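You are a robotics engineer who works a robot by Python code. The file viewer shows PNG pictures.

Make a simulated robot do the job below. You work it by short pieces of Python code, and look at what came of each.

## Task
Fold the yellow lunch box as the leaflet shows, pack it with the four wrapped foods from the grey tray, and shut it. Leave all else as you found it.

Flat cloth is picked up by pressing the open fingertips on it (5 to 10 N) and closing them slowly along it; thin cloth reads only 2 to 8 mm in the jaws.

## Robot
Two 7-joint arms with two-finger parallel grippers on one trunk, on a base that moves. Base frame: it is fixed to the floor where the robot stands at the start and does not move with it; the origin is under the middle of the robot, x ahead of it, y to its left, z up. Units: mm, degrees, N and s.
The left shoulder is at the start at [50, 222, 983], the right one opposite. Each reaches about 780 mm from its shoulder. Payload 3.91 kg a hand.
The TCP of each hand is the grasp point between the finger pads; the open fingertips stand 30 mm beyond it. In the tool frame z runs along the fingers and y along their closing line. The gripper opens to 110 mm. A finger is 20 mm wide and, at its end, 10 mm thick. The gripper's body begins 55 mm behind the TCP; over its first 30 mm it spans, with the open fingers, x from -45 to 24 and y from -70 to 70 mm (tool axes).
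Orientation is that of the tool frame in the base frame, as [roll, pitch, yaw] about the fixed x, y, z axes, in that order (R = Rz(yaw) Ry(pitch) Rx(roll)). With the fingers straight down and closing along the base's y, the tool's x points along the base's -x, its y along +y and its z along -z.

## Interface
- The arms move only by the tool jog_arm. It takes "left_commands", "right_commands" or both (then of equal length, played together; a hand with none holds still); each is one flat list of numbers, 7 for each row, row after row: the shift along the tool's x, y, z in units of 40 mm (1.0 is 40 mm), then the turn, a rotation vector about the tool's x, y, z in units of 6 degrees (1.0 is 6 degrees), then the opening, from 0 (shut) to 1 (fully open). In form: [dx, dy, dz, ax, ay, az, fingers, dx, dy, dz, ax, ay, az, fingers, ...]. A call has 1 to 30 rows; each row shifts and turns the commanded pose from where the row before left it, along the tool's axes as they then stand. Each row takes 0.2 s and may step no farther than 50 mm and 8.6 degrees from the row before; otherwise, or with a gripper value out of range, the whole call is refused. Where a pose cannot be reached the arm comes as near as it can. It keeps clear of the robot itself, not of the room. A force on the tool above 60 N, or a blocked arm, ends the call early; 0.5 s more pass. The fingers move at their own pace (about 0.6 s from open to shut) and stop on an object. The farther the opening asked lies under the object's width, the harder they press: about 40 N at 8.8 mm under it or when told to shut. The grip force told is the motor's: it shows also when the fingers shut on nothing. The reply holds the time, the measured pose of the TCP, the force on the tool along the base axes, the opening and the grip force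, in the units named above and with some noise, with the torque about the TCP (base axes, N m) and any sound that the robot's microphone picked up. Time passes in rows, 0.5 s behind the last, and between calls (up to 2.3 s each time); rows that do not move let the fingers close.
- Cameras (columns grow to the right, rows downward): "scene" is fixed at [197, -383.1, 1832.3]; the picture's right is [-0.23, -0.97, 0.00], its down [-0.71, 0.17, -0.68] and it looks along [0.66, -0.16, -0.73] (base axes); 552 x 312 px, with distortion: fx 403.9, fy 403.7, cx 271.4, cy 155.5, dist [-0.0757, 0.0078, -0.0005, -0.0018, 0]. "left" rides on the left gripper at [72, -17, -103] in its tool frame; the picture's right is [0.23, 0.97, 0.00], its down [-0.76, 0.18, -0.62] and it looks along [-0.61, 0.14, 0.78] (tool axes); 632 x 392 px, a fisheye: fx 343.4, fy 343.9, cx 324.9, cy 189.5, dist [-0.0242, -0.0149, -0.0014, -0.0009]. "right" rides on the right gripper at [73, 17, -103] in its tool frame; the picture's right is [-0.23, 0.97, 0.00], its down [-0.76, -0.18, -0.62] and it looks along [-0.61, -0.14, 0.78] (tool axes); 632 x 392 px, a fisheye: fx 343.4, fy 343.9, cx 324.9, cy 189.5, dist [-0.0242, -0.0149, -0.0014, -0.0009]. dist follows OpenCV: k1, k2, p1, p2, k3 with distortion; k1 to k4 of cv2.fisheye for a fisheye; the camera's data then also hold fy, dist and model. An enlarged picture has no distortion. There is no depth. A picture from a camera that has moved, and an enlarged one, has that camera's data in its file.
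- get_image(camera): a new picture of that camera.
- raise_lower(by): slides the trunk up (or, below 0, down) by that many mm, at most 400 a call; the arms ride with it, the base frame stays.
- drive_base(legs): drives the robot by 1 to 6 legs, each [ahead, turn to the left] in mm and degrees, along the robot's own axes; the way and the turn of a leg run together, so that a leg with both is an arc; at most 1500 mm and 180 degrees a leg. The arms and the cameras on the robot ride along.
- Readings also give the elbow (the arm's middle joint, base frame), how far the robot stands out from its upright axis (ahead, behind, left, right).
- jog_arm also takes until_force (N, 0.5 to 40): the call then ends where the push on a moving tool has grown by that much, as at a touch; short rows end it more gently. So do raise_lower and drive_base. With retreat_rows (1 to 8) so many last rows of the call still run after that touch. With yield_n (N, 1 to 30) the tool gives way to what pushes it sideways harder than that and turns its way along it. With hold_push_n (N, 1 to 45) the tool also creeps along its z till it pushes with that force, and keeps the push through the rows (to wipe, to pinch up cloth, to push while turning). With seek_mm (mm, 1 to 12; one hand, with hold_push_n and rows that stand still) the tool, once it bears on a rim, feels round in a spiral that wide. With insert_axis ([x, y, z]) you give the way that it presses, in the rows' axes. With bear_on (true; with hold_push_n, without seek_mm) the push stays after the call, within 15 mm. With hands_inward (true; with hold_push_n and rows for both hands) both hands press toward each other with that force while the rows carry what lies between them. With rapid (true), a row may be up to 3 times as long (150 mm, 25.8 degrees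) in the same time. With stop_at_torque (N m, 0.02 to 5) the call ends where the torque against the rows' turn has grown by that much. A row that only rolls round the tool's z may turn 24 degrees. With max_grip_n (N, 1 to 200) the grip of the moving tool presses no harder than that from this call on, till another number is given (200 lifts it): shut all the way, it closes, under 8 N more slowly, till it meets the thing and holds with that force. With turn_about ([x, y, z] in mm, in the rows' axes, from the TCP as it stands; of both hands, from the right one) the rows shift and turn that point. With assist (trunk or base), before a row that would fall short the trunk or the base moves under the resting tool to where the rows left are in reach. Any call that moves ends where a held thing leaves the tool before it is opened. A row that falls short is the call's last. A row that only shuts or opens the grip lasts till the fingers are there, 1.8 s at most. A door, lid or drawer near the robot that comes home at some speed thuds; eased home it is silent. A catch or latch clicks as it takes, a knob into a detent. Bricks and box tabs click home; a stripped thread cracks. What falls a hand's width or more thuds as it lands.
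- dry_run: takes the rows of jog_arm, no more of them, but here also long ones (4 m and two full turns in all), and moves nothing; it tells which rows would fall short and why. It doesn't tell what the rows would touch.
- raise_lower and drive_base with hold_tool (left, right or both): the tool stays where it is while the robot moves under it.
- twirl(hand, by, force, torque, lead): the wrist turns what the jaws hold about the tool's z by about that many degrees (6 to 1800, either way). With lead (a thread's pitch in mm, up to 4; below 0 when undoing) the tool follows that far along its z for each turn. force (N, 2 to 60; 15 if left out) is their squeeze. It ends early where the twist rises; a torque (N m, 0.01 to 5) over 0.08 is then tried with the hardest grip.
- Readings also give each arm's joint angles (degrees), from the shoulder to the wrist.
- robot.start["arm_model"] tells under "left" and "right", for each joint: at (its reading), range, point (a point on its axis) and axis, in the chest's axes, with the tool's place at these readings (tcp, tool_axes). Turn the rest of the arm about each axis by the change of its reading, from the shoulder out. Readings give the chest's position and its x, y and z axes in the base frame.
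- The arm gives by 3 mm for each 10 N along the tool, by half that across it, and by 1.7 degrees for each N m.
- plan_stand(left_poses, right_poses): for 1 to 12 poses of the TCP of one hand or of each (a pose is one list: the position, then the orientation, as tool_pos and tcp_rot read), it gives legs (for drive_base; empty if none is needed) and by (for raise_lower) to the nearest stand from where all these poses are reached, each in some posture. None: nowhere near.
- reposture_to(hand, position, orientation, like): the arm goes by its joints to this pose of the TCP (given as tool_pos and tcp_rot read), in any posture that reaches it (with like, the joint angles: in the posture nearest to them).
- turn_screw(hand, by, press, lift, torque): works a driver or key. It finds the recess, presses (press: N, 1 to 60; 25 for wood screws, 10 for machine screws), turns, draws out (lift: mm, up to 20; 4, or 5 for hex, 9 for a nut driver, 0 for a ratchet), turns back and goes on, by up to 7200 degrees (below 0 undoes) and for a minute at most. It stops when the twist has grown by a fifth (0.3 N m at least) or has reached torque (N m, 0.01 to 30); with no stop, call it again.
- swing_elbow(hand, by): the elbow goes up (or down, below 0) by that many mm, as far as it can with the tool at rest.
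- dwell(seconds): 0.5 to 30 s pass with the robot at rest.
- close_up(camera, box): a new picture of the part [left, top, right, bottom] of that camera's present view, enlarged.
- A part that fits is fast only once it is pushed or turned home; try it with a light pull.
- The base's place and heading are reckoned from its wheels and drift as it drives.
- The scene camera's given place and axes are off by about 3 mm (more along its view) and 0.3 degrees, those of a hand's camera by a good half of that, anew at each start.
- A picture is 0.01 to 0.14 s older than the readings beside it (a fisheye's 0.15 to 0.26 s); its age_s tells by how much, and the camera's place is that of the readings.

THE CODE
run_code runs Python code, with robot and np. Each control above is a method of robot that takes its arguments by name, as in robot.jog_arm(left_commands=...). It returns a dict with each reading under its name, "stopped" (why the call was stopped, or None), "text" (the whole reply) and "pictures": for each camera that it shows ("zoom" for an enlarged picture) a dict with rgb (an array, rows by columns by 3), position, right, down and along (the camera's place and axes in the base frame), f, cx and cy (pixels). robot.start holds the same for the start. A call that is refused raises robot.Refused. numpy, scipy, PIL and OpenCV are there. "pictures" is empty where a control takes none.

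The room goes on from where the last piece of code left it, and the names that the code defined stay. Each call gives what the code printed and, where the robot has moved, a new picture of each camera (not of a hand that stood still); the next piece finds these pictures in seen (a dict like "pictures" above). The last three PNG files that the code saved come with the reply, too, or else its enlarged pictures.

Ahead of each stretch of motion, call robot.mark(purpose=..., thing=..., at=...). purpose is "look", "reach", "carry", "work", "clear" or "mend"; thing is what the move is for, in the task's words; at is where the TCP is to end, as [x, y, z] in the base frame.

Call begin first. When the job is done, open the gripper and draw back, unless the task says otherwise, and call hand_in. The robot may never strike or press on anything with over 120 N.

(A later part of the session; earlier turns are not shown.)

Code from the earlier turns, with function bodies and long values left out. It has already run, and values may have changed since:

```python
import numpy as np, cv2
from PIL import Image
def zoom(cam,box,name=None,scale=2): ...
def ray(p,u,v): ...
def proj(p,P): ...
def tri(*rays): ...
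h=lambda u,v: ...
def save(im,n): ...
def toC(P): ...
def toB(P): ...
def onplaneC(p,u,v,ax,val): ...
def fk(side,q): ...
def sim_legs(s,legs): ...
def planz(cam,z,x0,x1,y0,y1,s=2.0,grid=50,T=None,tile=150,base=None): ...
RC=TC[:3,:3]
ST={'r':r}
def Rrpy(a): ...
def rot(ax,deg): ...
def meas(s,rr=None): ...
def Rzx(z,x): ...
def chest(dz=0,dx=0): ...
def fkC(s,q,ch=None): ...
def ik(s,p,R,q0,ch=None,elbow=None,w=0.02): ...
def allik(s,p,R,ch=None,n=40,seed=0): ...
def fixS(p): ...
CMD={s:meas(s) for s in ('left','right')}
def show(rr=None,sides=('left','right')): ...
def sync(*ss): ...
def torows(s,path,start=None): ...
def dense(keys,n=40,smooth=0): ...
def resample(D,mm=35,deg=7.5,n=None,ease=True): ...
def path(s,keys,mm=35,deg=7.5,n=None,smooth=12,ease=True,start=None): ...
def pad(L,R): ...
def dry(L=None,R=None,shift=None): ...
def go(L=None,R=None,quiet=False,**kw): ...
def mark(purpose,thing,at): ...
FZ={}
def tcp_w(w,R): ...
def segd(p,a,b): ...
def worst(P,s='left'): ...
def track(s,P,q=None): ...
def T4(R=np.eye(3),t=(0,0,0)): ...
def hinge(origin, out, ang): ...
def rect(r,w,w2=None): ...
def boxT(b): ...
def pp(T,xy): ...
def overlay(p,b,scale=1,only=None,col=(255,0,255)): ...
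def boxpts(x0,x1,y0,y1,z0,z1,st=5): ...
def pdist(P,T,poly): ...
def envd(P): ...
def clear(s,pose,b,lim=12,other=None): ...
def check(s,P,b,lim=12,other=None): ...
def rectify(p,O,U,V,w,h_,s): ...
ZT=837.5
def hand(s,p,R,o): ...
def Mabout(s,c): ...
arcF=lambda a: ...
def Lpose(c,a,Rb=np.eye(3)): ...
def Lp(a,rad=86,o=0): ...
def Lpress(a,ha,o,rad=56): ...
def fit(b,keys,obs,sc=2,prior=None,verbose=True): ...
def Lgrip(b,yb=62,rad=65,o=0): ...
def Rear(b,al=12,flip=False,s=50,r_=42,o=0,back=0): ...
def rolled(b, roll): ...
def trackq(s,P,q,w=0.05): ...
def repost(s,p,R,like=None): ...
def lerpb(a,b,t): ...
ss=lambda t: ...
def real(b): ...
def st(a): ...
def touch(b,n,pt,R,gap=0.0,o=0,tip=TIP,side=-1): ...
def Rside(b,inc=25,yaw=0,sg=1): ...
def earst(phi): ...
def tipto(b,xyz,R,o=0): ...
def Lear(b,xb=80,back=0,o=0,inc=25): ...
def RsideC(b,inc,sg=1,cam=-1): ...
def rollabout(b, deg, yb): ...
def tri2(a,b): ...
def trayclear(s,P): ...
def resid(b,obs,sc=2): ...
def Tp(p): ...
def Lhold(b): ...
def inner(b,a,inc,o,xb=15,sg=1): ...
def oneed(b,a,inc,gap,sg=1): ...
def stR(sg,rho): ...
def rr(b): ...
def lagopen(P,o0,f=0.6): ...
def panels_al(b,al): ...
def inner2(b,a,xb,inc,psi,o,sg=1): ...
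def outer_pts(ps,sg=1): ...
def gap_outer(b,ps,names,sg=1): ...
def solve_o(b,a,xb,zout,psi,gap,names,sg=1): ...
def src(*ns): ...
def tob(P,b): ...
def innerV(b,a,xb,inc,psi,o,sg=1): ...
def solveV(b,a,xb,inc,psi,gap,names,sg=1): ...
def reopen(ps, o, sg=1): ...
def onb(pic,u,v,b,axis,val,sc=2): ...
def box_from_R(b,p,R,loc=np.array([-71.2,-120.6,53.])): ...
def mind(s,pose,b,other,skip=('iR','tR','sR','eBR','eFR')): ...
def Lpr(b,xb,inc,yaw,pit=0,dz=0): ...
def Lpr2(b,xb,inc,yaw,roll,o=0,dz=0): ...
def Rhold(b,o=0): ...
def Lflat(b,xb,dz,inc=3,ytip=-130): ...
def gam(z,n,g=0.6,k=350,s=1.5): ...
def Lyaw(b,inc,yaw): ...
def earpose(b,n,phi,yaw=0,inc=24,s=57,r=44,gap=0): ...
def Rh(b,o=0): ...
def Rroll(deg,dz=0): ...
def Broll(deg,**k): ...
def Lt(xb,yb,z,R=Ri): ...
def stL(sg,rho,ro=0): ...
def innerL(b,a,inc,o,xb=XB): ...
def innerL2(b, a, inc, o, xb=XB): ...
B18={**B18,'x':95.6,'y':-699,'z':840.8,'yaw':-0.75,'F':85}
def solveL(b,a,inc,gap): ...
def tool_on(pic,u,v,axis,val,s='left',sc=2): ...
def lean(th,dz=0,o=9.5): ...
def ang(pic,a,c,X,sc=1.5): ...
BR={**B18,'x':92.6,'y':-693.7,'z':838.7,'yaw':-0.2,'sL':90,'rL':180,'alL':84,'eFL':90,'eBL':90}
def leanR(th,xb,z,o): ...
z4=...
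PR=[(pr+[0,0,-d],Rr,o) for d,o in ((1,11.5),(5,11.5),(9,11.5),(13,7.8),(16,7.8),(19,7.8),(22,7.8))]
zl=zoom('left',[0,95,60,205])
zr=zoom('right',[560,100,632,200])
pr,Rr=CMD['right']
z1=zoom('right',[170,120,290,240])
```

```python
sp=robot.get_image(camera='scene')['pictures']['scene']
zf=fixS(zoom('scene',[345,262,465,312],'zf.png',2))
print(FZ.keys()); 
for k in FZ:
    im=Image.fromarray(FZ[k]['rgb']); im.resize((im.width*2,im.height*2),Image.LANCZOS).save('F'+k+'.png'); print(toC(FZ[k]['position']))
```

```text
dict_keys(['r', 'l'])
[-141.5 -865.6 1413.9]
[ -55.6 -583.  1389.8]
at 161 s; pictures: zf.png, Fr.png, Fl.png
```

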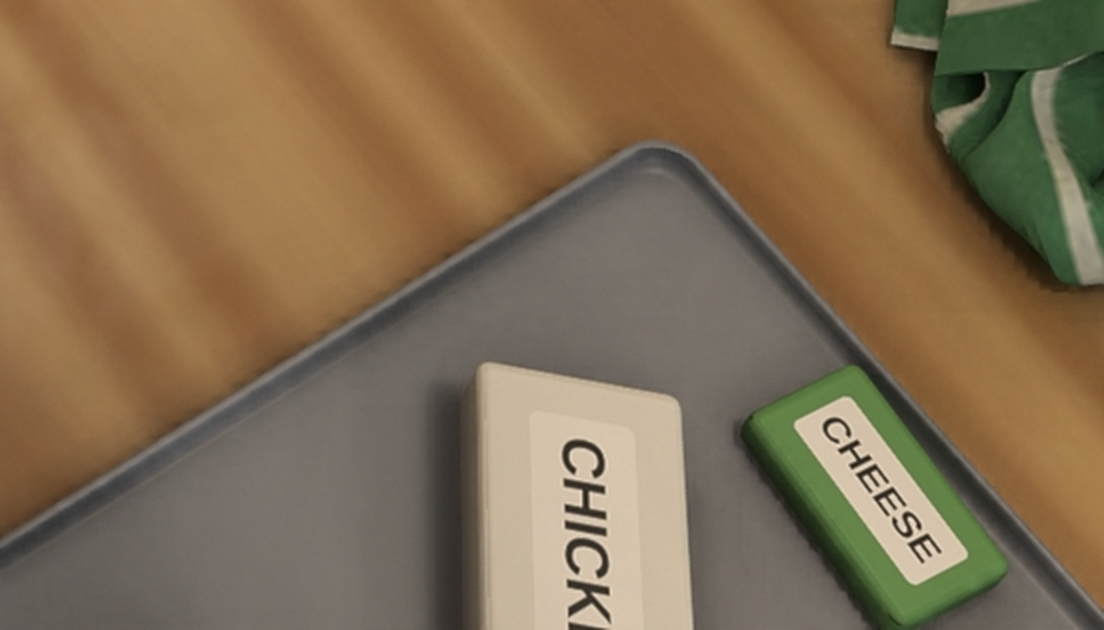

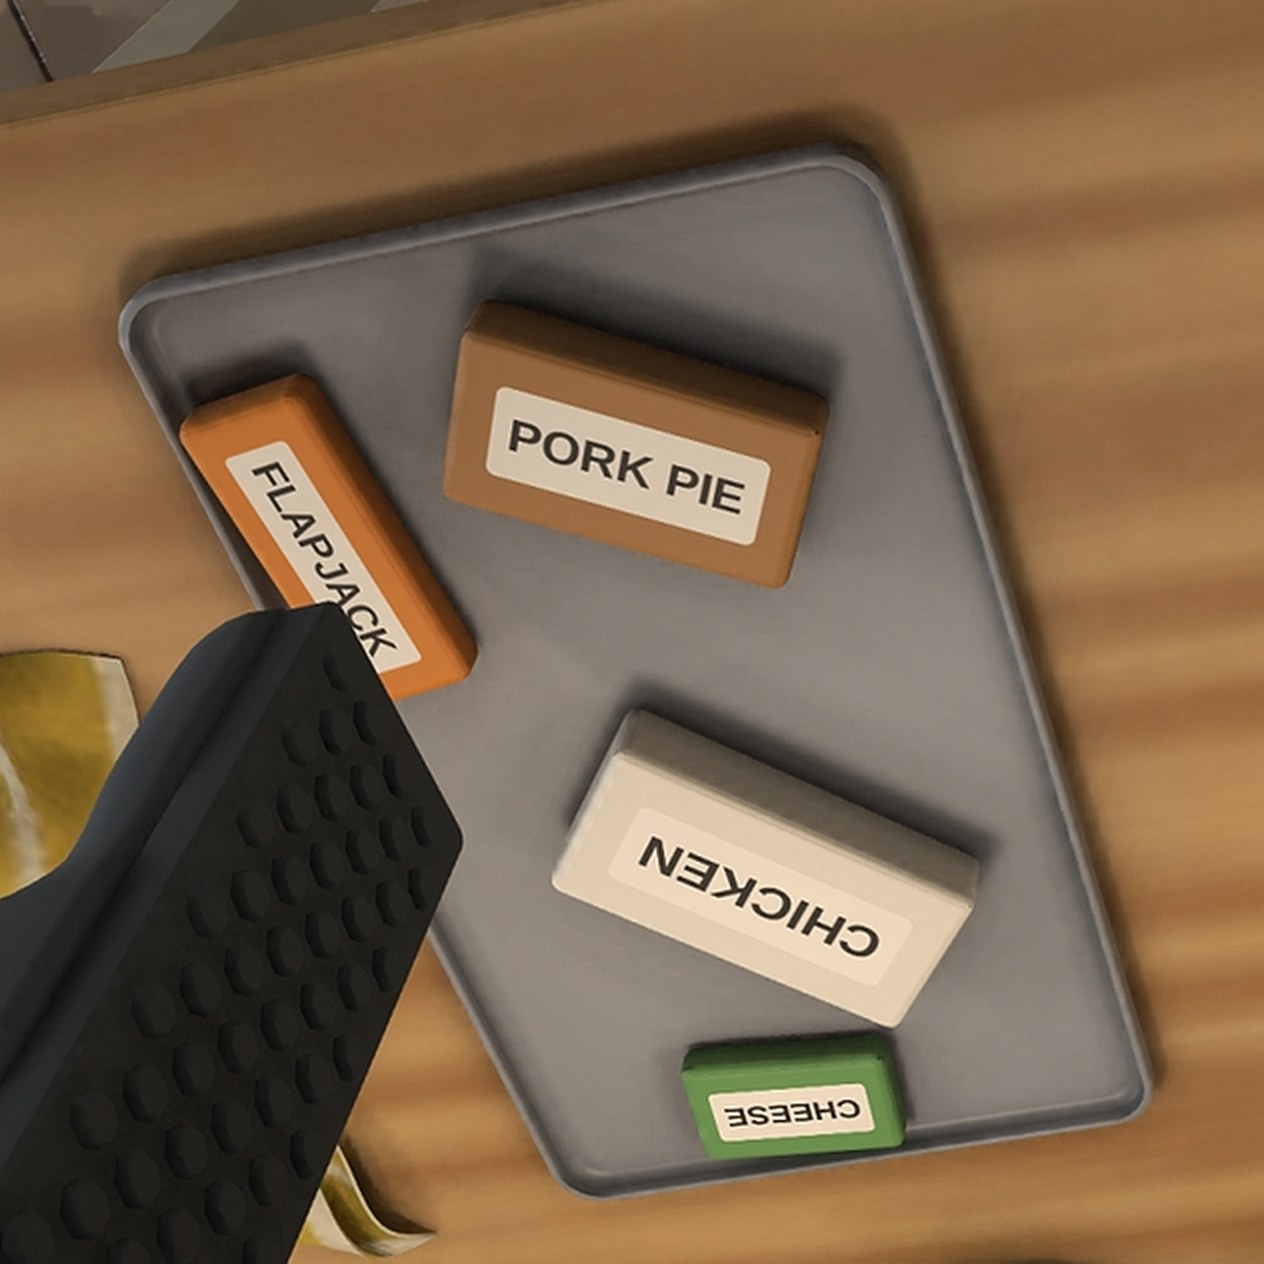

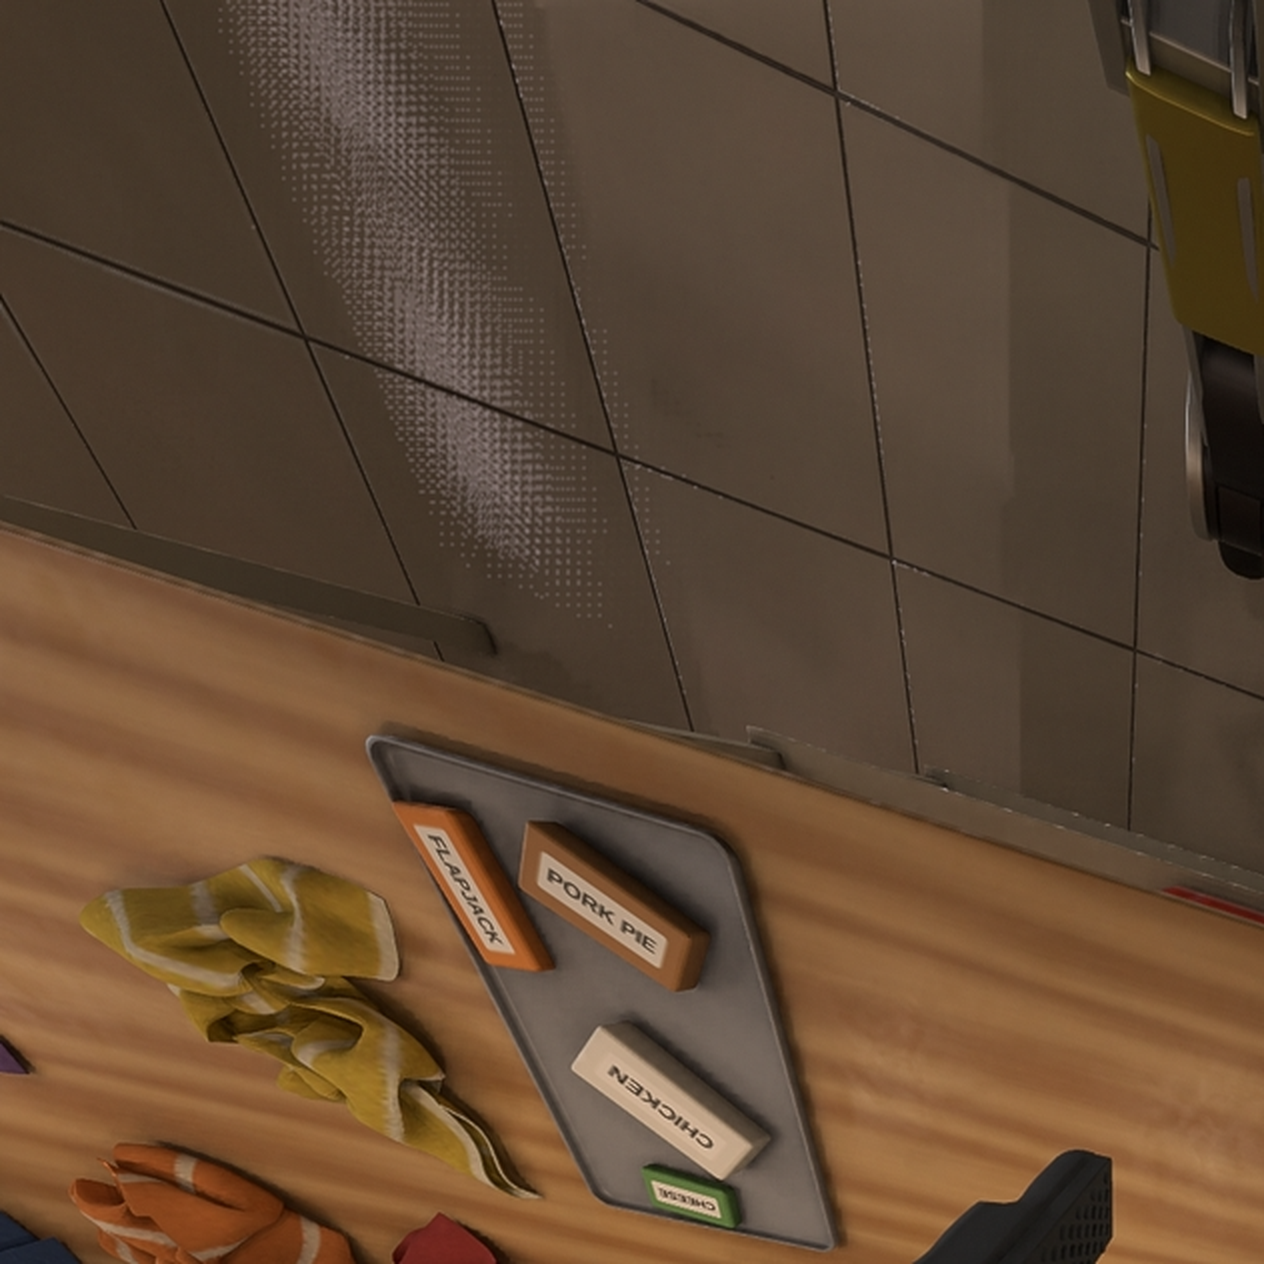

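```python
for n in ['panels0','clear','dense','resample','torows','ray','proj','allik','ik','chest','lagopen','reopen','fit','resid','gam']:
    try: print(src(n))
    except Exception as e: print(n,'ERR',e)
print(BR); print(B18)
print(FZ.keys(), FZ['r']['rgb'].shape, FZ['l']['rgb'].shape, zf['rgb'].shape)
save(cv2.resize(FZ['r']['rgb'],None,fx=2,fy=2,interpolation=cv2.INTER_CUBIC),'a.png') if False else None
Image.fromarray(cv2.resize(FZ['r']['rgb'],None,fx=2,fy=2,interpolation=cv2.INTER_CUBIC)).save('a.png')
Image.fromarray(cv2.resize(FZ['l']['rgb'],None,fx=2,fy=2,interpolation=cv2.INTER_CUBIC)).save('b.png')
sc=robot.get_image(camera='scene')['pictures']['scene']
Image.fromarray(cv2.resize(sc['rgb'],None,fx=2.5,fy=2.5,interpolation=cv2.INTER_CUBIC)).save('c.png')
```

```text
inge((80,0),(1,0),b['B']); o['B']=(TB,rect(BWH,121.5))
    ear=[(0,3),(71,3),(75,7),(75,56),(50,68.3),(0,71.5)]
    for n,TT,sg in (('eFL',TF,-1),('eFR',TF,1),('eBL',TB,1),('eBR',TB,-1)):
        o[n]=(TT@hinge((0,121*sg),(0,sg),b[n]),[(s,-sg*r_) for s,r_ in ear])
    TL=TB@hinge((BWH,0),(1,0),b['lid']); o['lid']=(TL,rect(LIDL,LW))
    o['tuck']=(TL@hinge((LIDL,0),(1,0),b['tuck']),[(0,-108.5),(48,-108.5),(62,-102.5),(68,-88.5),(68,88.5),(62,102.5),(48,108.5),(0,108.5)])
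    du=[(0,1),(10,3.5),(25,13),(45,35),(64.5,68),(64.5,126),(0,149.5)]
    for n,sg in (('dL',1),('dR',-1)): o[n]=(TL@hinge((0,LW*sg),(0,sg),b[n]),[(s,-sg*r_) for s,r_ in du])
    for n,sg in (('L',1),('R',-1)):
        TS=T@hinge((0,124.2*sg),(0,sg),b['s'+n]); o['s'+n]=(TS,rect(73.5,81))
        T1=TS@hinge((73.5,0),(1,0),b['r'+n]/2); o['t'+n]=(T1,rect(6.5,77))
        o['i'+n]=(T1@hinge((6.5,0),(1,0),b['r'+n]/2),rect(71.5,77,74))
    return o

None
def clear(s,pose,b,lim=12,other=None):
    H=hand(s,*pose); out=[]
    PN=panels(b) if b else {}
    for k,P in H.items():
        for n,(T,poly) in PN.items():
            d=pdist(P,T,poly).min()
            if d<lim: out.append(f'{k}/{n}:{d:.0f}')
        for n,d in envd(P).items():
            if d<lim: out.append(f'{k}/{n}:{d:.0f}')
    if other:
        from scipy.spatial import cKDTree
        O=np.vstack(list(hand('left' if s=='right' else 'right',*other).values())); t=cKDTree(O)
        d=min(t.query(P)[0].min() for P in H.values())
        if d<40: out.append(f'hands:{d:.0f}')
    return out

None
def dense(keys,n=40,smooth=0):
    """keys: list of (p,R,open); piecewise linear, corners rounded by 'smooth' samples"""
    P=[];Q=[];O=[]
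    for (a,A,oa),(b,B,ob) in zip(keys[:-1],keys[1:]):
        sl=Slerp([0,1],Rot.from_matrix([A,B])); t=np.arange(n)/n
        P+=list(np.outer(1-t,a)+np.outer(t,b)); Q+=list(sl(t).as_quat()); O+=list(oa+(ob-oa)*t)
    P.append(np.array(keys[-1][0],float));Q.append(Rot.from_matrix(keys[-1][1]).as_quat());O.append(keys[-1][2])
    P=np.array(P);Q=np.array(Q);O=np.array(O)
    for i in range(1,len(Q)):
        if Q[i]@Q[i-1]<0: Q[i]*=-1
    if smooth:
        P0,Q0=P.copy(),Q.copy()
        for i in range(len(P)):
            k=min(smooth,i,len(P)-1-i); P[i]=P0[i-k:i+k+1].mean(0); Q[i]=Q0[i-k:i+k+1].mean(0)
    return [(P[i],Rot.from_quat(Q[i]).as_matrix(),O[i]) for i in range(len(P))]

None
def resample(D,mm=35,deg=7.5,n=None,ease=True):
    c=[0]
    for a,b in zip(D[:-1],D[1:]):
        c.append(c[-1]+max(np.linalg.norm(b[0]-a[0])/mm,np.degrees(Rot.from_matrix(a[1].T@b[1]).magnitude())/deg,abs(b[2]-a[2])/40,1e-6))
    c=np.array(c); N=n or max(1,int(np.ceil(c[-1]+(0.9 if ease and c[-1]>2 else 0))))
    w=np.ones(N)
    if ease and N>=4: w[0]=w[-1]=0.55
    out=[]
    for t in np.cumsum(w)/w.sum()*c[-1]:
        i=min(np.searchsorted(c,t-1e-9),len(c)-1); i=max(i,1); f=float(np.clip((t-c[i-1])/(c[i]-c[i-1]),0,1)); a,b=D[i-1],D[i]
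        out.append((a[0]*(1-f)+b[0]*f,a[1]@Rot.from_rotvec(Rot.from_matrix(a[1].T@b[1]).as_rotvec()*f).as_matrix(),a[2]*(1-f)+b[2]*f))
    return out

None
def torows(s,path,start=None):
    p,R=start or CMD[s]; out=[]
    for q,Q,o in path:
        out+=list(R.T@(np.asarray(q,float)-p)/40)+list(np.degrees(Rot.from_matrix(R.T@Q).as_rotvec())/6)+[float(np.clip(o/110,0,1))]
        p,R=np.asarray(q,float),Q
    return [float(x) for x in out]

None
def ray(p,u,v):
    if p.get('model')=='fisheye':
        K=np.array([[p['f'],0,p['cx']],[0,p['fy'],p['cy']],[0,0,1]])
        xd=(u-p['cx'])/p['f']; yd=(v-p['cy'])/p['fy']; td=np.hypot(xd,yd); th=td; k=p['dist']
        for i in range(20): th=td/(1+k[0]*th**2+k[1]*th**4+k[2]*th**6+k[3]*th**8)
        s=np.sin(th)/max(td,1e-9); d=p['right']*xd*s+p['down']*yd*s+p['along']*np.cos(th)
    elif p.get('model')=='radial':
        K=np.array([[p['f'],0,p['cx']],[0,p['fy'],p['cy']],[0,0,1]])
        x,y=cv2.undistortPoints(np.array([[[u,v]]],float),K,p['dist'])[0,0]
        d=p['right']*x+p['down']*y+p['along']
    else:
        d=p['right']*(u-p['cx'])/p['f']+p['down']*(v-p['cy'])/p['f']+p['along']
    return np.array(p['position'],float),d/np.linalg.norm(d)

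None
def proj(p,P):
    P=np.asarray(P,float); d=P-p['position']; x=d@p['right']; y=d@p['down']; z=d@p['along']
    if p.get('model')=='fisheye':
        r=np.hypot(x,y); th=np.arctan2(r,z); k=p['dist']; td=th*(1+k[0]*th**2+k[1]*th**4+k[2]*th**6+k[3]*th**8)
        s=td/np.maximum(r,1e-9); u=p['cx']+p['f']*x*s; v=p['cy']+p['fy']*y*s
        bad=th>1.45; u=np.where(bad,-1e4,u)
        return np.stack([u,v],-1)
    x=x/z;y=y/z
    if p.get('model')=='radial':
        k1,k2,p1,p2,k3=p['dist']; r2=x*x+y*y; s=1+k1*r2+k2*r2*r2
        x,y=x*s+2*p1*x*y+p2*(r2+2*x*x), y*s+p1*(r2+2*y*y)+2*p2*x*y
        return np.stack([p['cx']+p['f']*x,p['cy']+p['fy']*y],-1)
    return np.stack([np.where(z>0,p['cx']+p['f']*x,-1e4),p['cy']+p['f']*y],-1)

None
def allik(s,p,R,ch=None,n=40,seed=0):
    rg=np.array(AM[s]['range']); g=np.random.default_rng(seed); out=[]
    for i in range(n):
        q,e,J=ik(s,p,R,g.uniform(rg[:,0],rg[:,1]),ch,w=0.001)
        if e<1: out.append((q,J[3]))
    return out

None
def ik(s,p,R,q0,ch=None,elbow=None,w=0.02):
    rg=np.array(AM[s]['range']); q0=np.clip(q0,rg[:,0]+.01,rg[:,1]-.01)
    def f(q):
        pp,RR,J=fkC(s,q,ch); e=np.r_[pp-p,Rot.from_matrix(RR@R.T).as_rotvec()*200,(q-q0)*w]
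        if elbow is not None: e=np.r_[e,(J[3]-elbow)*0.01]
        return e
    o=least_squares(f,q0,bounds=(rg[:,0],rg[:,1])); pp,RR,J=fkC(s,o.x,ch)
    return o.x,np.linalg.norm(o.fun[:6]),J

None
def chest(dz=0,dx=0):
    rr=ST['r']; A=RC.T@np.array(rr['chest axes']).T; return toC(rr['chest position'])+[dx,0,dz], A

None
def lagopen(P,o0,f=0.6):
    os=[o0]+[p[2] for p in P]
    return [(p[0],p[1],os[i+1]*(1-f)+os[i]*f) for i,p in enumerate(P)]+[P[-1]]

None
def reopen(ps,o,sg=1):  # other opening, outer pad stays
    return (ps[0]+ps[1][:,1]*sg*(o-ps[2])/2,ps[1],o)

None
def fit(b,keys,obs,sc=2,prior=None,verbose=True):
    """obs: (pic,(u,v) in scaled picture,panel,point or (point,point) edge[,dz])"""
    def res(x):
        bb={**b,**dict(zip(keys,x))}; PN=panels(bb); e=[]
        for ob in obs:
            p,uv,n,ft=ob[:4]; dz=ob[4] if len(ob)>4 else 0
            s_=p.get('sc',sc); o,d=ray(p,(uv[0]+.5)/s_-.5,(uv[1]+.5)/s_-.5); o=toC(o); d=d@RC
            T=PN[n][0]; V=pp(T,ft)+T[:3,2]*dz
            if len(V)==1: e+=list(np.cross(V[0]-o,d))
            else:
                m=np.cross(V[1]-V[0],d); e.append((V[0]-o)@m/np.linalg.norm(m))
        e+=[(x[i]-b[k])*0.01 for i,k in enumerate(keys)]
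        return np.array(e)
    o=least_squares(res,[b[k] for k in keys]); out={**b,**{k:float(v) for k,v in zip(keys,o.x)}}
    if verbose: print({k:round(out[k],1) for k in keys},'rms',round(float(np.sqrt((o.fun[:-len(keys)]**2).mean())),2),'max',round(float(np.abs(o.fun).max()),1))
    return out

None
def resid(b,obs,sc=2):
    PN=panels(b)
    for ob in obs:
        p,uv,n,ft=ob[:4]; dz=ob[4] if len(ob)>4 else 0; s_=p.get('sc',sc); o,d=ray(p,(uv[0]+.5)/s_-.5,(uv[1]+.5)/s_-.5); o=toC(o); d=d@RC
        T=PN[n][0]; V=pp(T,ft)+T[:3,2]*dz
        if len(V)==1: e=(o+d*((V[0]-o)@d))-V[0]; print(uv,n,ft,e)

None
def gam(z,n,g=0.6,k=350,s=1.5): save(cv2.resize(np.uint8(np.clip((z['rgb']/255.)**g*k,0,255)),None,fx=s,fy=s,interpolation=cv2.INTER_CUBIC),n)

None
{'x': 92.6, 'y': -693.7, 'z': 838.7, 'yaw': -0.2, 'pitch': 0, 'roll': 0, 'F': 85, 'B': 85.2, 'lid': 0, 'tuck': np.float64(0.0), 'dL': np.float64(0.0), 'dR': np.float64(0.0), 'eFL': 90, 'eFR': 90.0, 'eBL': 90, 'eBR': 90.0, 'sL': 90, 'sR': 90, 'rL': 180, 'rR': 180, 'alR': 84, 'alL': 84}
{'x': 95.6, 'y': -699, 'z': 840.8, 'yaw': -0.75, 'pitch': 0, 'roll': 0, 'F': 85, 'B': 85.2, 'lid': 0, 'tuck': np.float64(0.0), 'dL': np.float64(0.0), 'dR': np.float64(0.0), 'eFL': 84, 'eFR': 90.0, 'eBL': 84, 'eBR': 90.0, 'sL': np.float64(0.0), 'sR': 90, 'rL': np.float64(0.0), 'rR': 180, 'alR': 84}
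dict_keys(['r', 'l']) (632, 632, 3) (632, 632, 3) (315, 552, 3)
at 161 s; pictures: a.png, b.png, c.png
```

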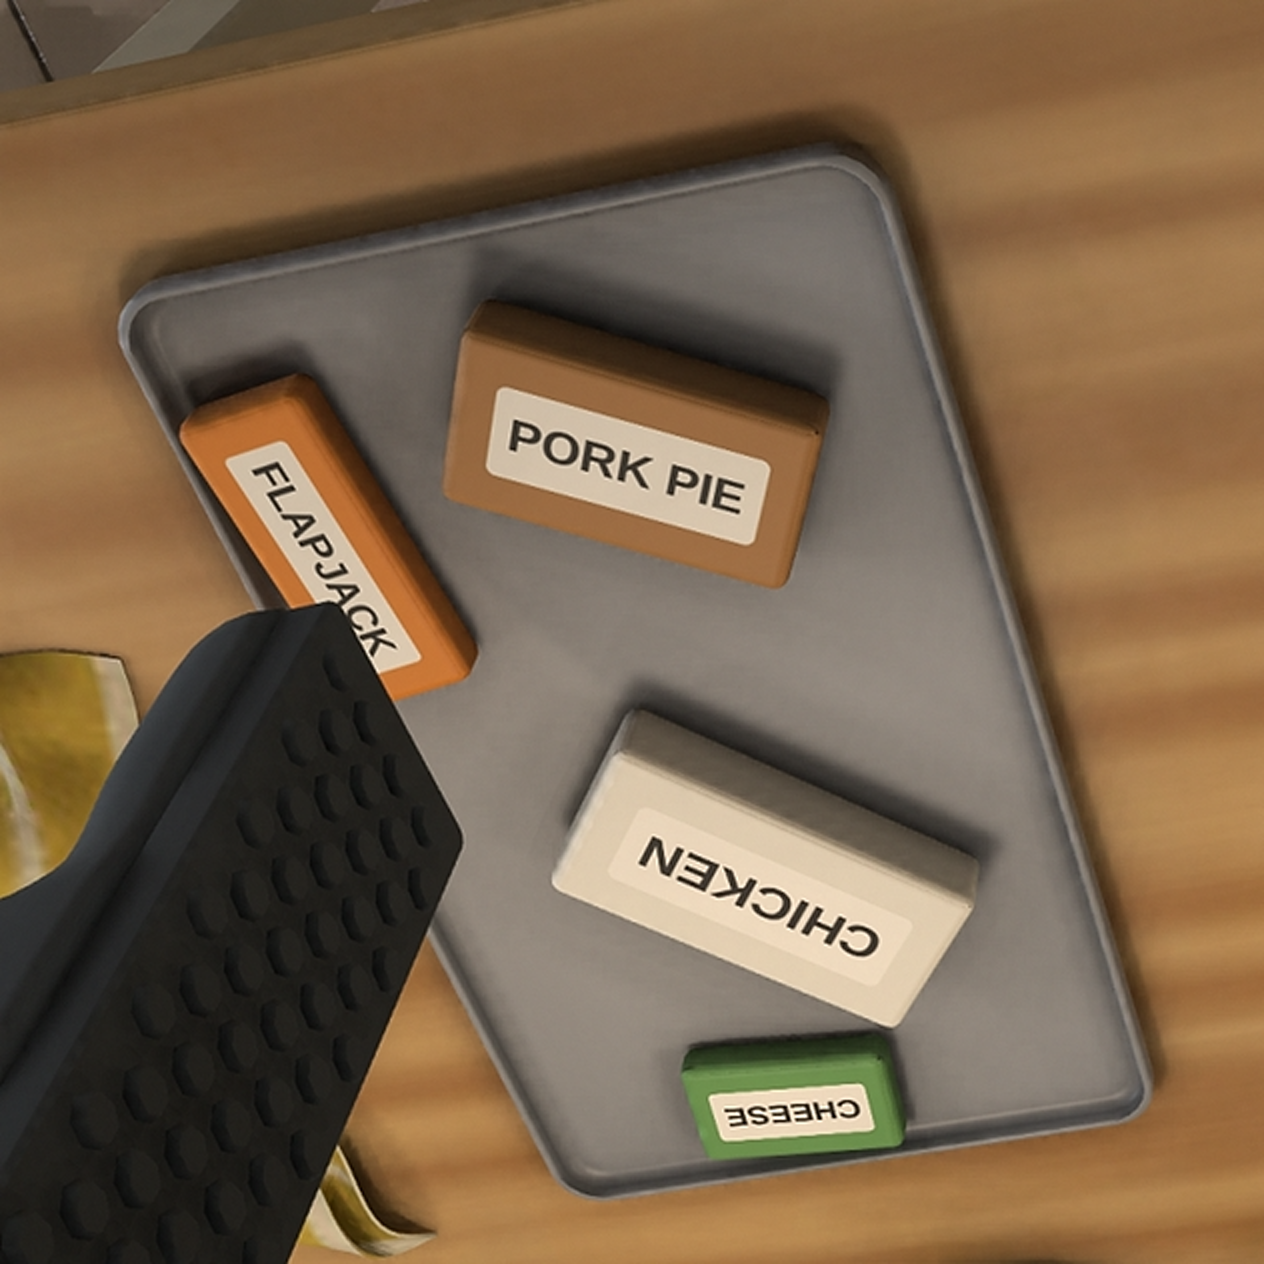

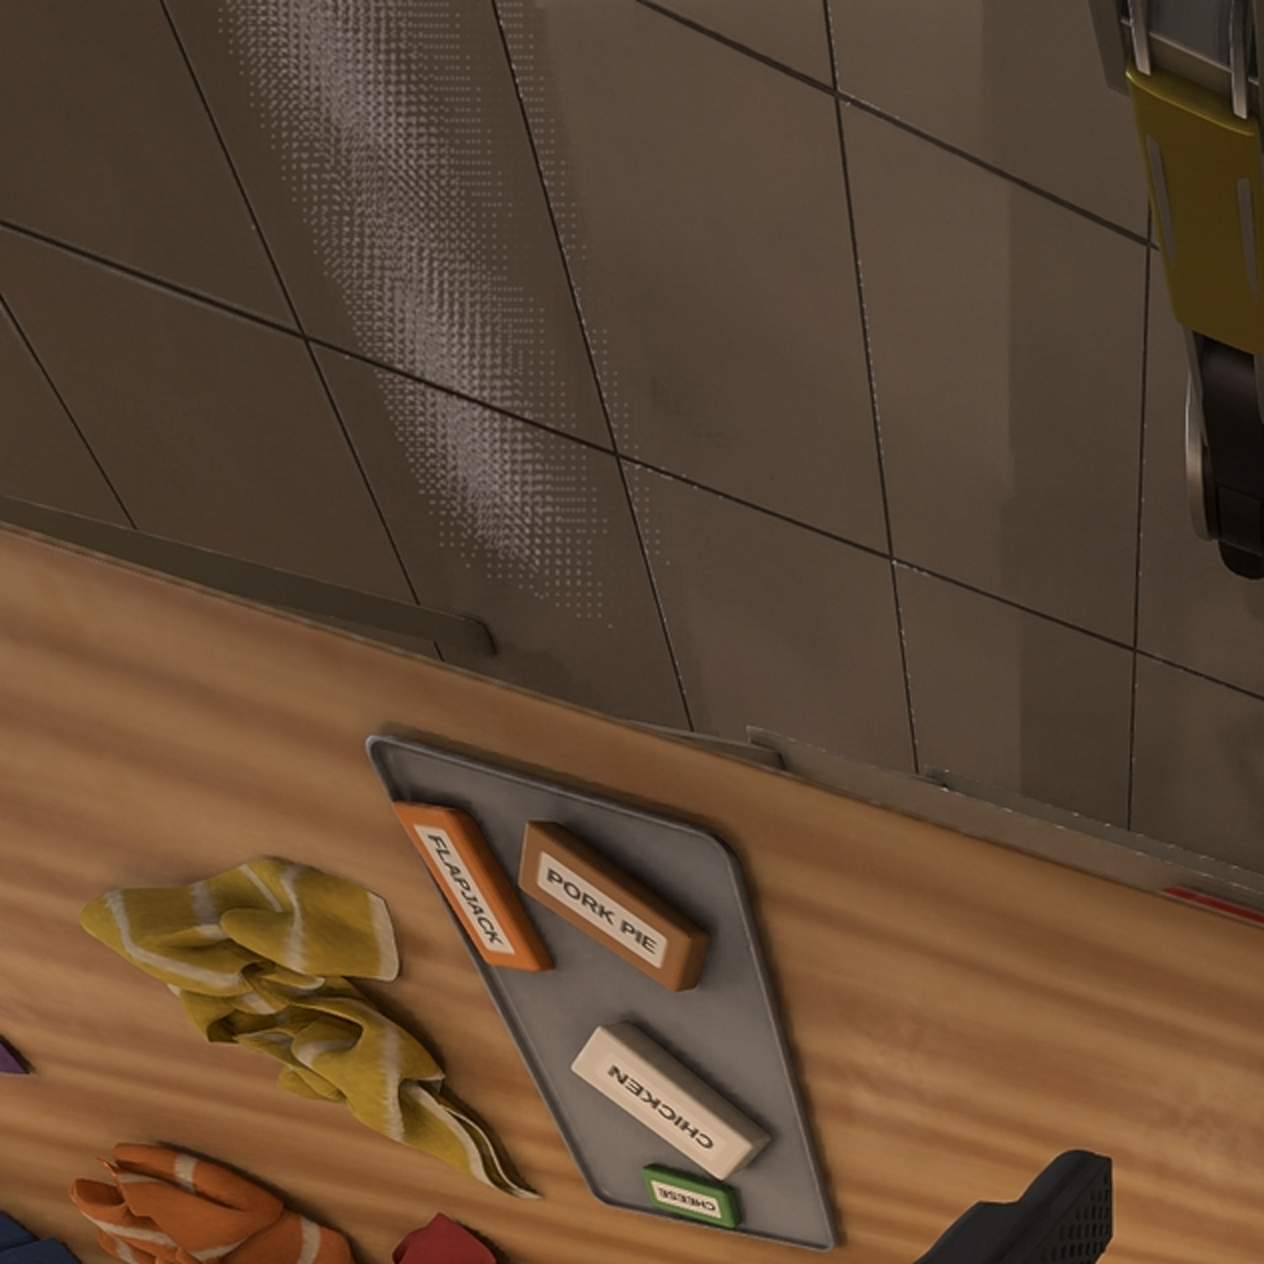

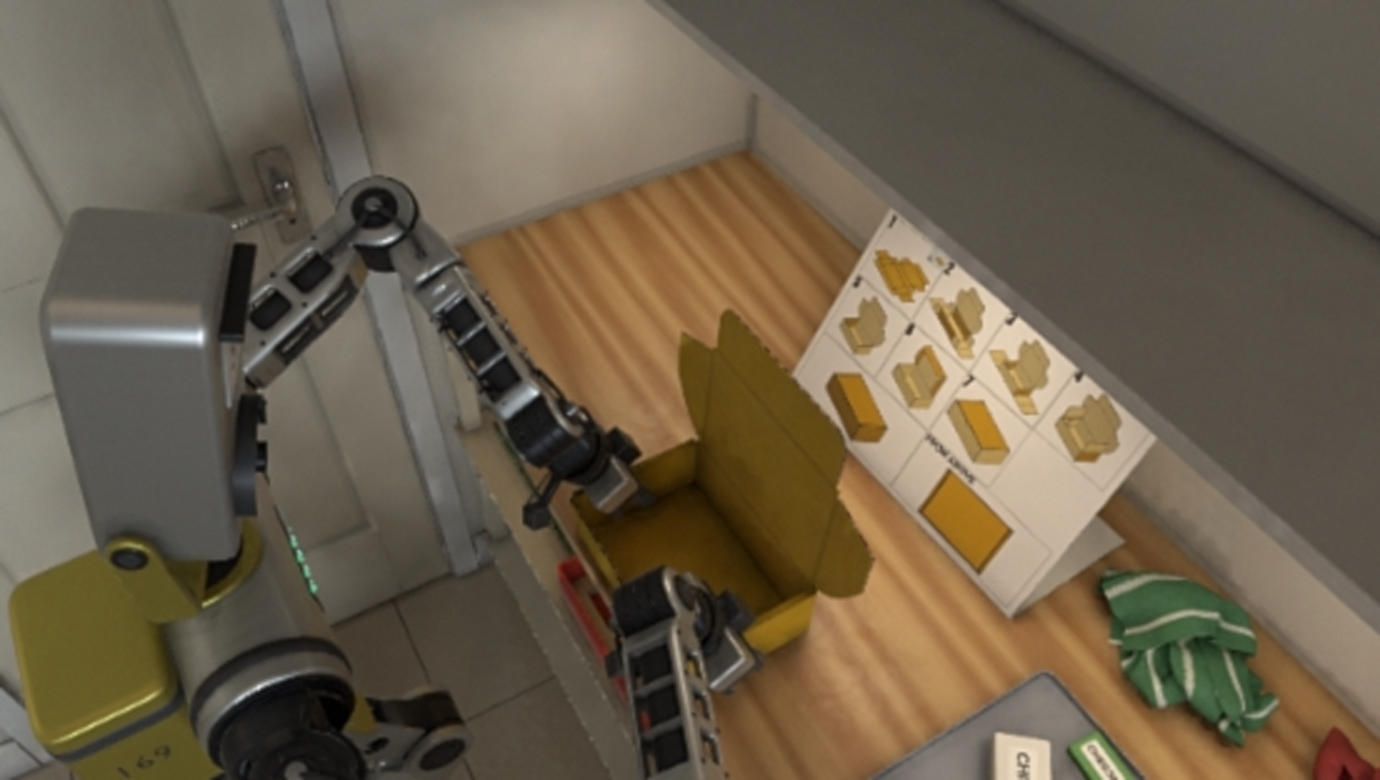

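```python
z=zoom('scene',[318,110,410,202],'a.png',2.2)
z2=zoom('scene',[355,150,445,240],'b.png',2.2)
Image.fromarray(cv2.resize(zf['rgb'],None,fx=2,fy=2,interpolation=cv2.INTER_CUBIC)).save('c.png')
print(zf.keys())
```

```text
dict_keys(['position', 'right', 'down', 'along', 'f', 'cx', 'cy', 'age_s', 'rgb'])
at 161 s; pictures: a.png, b.png, c.png
```

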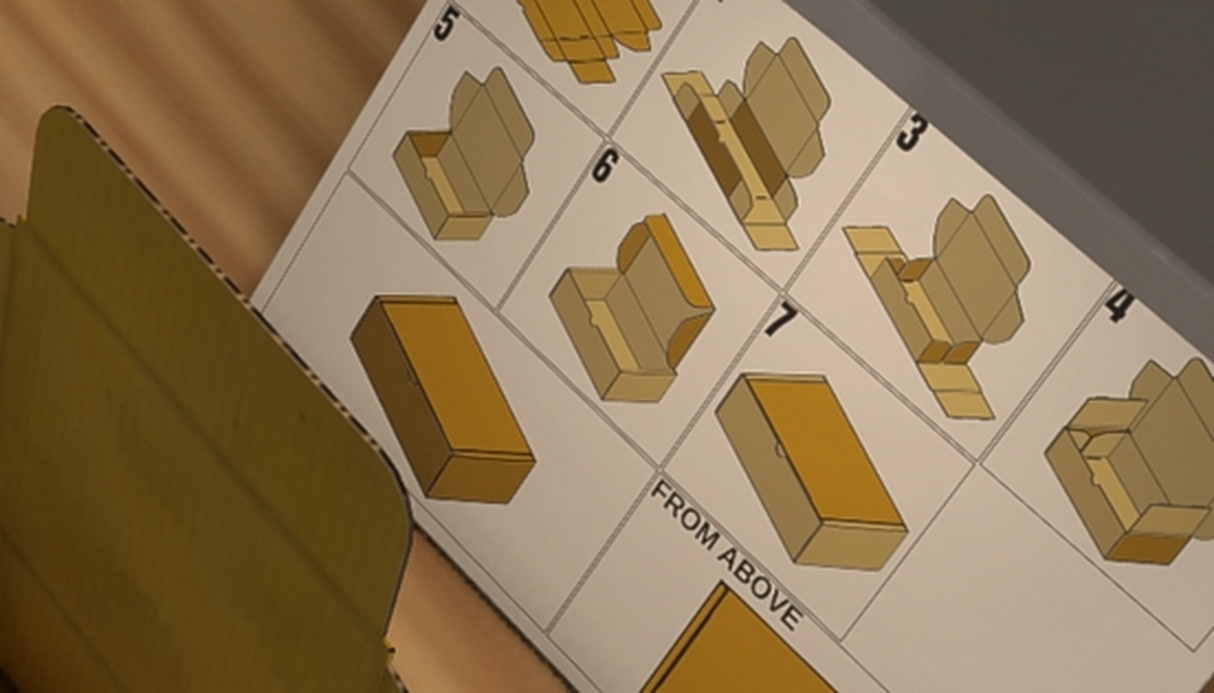

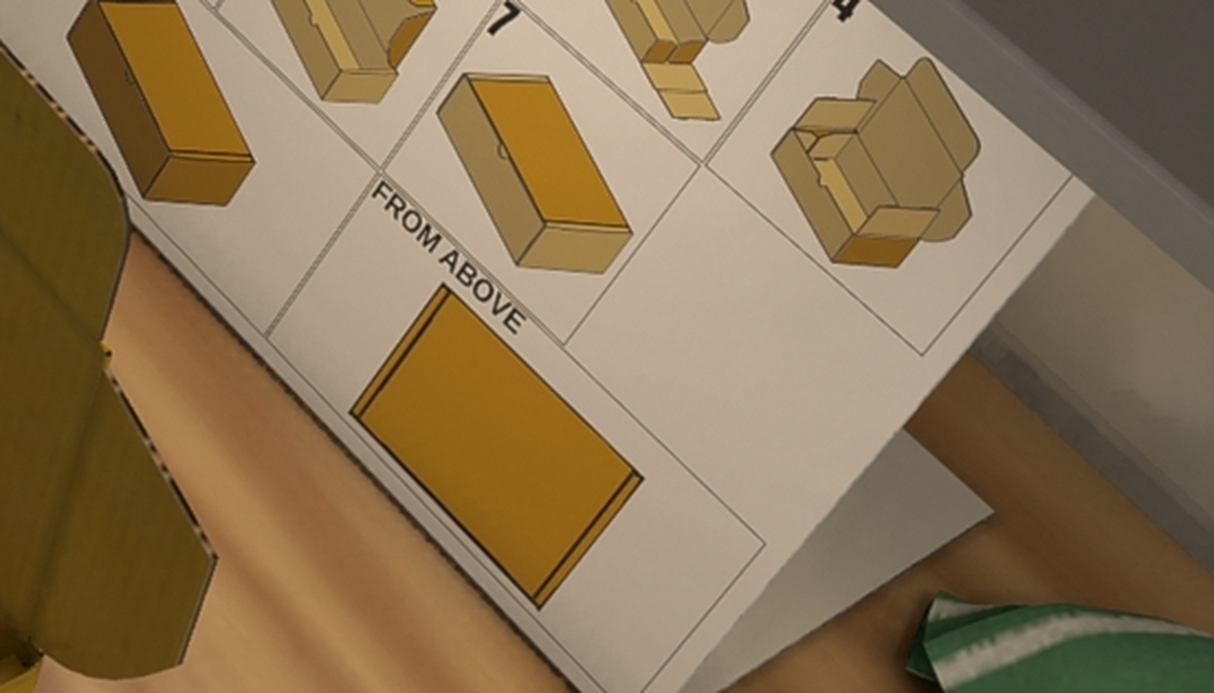

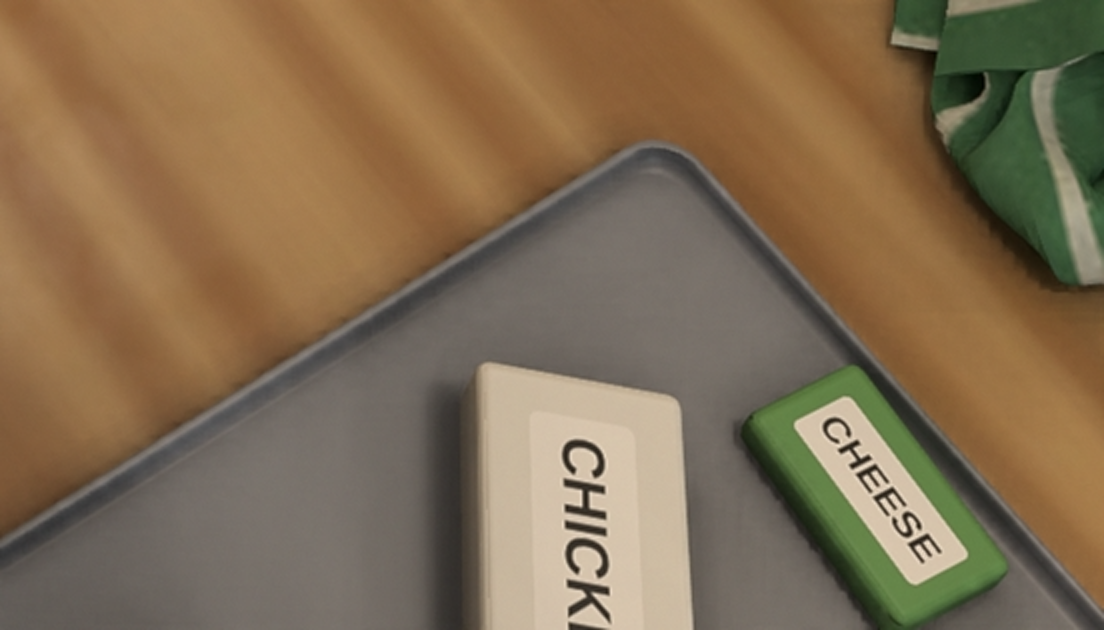

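```python
def rayC(p,uv,sc=2):
    o,d=ray(p,(uv[0]+.5)/sc-.5,(uv[1]+.5)/sc-.5); return toC(o),d@RC
def onzC(p,uv,z,sc=2):
    o,d=rayC(p,uv,sc); return o+d*(z-o[2])/d[2]
zfS=fixS(zf)
print(toC(zf['position']),toC(zfS['position']))
lab={'pie':([(498,386),(772,461),(754,547),(485,468)],[(543,851),(669,932),(659,965),(536,884)]),
'cheese':([(708,1096),(868,1083),(876,1129),(718,1143)],[(649,1179),(721,1199),(724,1219),(654,1199)]),
'flap':([(225,458),(285,440),(422,660)],[(412,826),(440,826),(513,954)]),
'chick':([(622,750),(975,903),(895,1028),(553,880)],[(601,1026),(750,1146),(722,1178),(572,1066)])}
for k,(a,b) in lab.items():
    print(k)
    for u,v in zip(a,b): print('  ',*tri(rayC(FZ['r'],u),rayC(FZ['l'],v)))
print('cheese scene')
for u,v in zip([(708,1096),(868,1083),(876,1129),(718,1143)],[(915,587),(793,422),(847,394),(970,557)]): print('  ',*tri(rayC(FZ['r'],u),rayC(zfS,v)))
print('chick scene')
for u,v in zip([(975,903),(895,1028),(913,920),(876,988)],[(483,363),(680,397),(531,410),(634,428)]): print('  ',*tri(rayC(FZ['r'],u),rayC(zfS,v)))
```

```text
[ -235.  -1230.2  1832.3] [ -250.9 -1226.1  1832.3]
pie
   [   75.2 -1094.1   864.9] [0.3, 0.3]
   [  105.8 -1033.2   865.9] [2.2, 2.2]
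   [  127.8 -1045.1   868.5] [1.3, 1.3]
   [   95.3 -1105.5   866.6] [0.2, 0.2]
cheese
   [  311.5 -1123.    863.1] [0.3, 0.3]
   [  321.2 -1075.1   856.9] [0.5, 0.5]
   [  341.4 -1078.7   856.9] [0.2, 0.2]
   [  331.6 -1126.8   862.6] [0.2, 0.2]
flap
   [   81.9 -1171.5   861.2] [0.5, 0.5]
   [   78.  -1152.5   863.7] [0.8, 0.8]
   [  146.8 -1145.9   862.8] [0.1, 0.1]
chick
   [  180.9 -1100.6   869.7] [0.0, 0.0]
   [  249.9 -1019.6   873.1] [1.0, 1.0]
   [  290.7 -1055.8   869.8] [0.8, 0.8]
   [  218.9 -1135.7   869.2] [0.3, 0.3]
cheese scene
   [  316.4 -1131.2   847.8] [6.7, 6.7]
   [  323.2 -1080.5   846.3] [6.3, 6.3]
   [  341.2 -1083.1   848.3] [6.1, 6.1]
   [  334.1 -1133.5   850.6] [6.7, 6.7]
chick scene
   [  253.3 -1024.7   858. ] [5.4, 5.4]
   [  293.5 -1061.    859.1] [5.7, 5.7]
   [  252.9 -1042.8   862.1] [5.3, 5.3]
   [  274.8 -1061.1   861.8] [6.0, 6.0]
at 161 s; pictures: none, as the robot has not moved
```

```python
print(toC(sc['position']),toC(fixS(sc)['position']))
print('cheese scene')
for u,v in zip([(708,1096),(868,1083),(876,1129),(718,1143)],[(915,587),(793,422),(847,394),(970,557)]): print('  ',*tri(rayC(FZ['r'],u),rayC(zf,v)))
print('chick scene')
for u,v in zip([(975,903),(895,1028),(913,920),(876,988)],[(483,363),(680,397),(531,410),(634,428)]): print('  ',*tri(rayC(FZ['r'],u),rayC(zf,v)))
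def cub(f):
    c,s=np.cos(np.radians(f['a'])),np.sin(np.radians(f['a'])); A=np.array([[c,-s,0],[s,c,0],[0,0,1]])
    V=np.array([[i*f['L']/2,j*f['W']/2,k*f['H']] for k in (0,1) for i,j in ((-1,-1),(1,-1),(1,1),(-1,1))])
    return V@A.T+[f['x'],f['y'],f.get('z',ZT+3)]
CE=[(0,1),(1,2),(2,3),(3,0),(4,5),(5,6),(6,7),(7,4),(0,4),(1,5),(2,6),(3,7)]
def ovf(p,fs,scale=2,im=None):
    im=cv2.resize(p['rgb'],None,fx=scale,fy=scale,interpolation=cv2.INTER_CUBIC) if im is None else im
    for f in fs:
        V=cub(f)
        for a,c in CE:
            uv=proj(p,toB(np.linspace(V[a],V[c],8)))
            if np.abs(uv).max()<5000: cv2.polylines(im,[np.round(((uv+.5)*scale-.5)*16).astype(np.int32)],False,(0,255,255),1,cv2.LINE_AA,4)
    return im
tops={'pie':([(466,333),(822,432),(782,588),(445,495)],866.5),'chick':([(622,750),(975,903),(895,1028),(553,880)],870),'cheese':([(682,1068),(885,1053),(903,1145),(707,1157)],860),'flap':([(180,430),(290,395),(465,678),(360,708)],862.5)}
FD={}
for k,(uv,z_) in tops.items():
    V=np.array([onzC(FZ['r'],u,z_) for u in uv]); e=[V[1]-V[0]+V[2]-V[3],V[2]-V[1]+V[3]-V[0]]; e.sort(key=lambda v:-np.linalg.norm(v))
    FD[k]=dict(x=V[:,0].mean(),y=V[:,1].mean(),a=np.degrees(np.arctan2(e[0][1],e[0][0])),L=np.linalg.norm(e[0])/2+2,W=np.linalg.norm(e[1])/2+2,H=z_-ZT-3)
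    print(k,{a:round(float(b),1) for a,b in FD[k].items()})
save(ovf(FZ['r'],FD.values()),'a.png'); save(ovf(FZ['l'],FD.values(),4)[1400:,700:1800],'b.png'); save(ovf(zf,FD.values()),'c.png')
```

```text
[ -219.  -1233.9  1832.3] [ -235.  -1230.2  1832.3]
cheese scene
   [  320.3 -1127.9   852.9] [0.1, 0.1]
   [  326.7 -1077.5   851.1] [0.1, 0.1]
   [  344.4 -1079.8   853.5] [0.3, 0.3]
   [  337.7 -1130.    856. ] [0.1, 0.1]
chick scene
   [  257.6 -1022.6   861.2] [0.3, 0.3]
   [  297.4 -1058.4   863.2] [0.4, 0.4]
   [  257.3 -1040.6   865.5] [0.6, 0.6]
   [  279.  -1058.7   865.5] [0.1, 0.1]
pie {'x': 101.6, 'y': -1069.1, 'a': 60.6, 'L': 89.3, 'W': 48.4, 'H': 26.0}
chick {'x': 235.5, 'y': -1078.0, 'a': 48.2, 'L': 109.2, 'W': 54.9, 'H': 29.5}
cheese {'x': 324.0, 'y': -1099.6, 'a': 83.5, 'L': 65.2, 'W': 40.2, 'H': 19.5}
flap {'x': 113.0, 'y': -1157.7, 'a': 6.4, 'L': 88.8, 'W': 33.7, 'H': 22.0}
at 161 s; pictures: a.png, b.png, c.png
```

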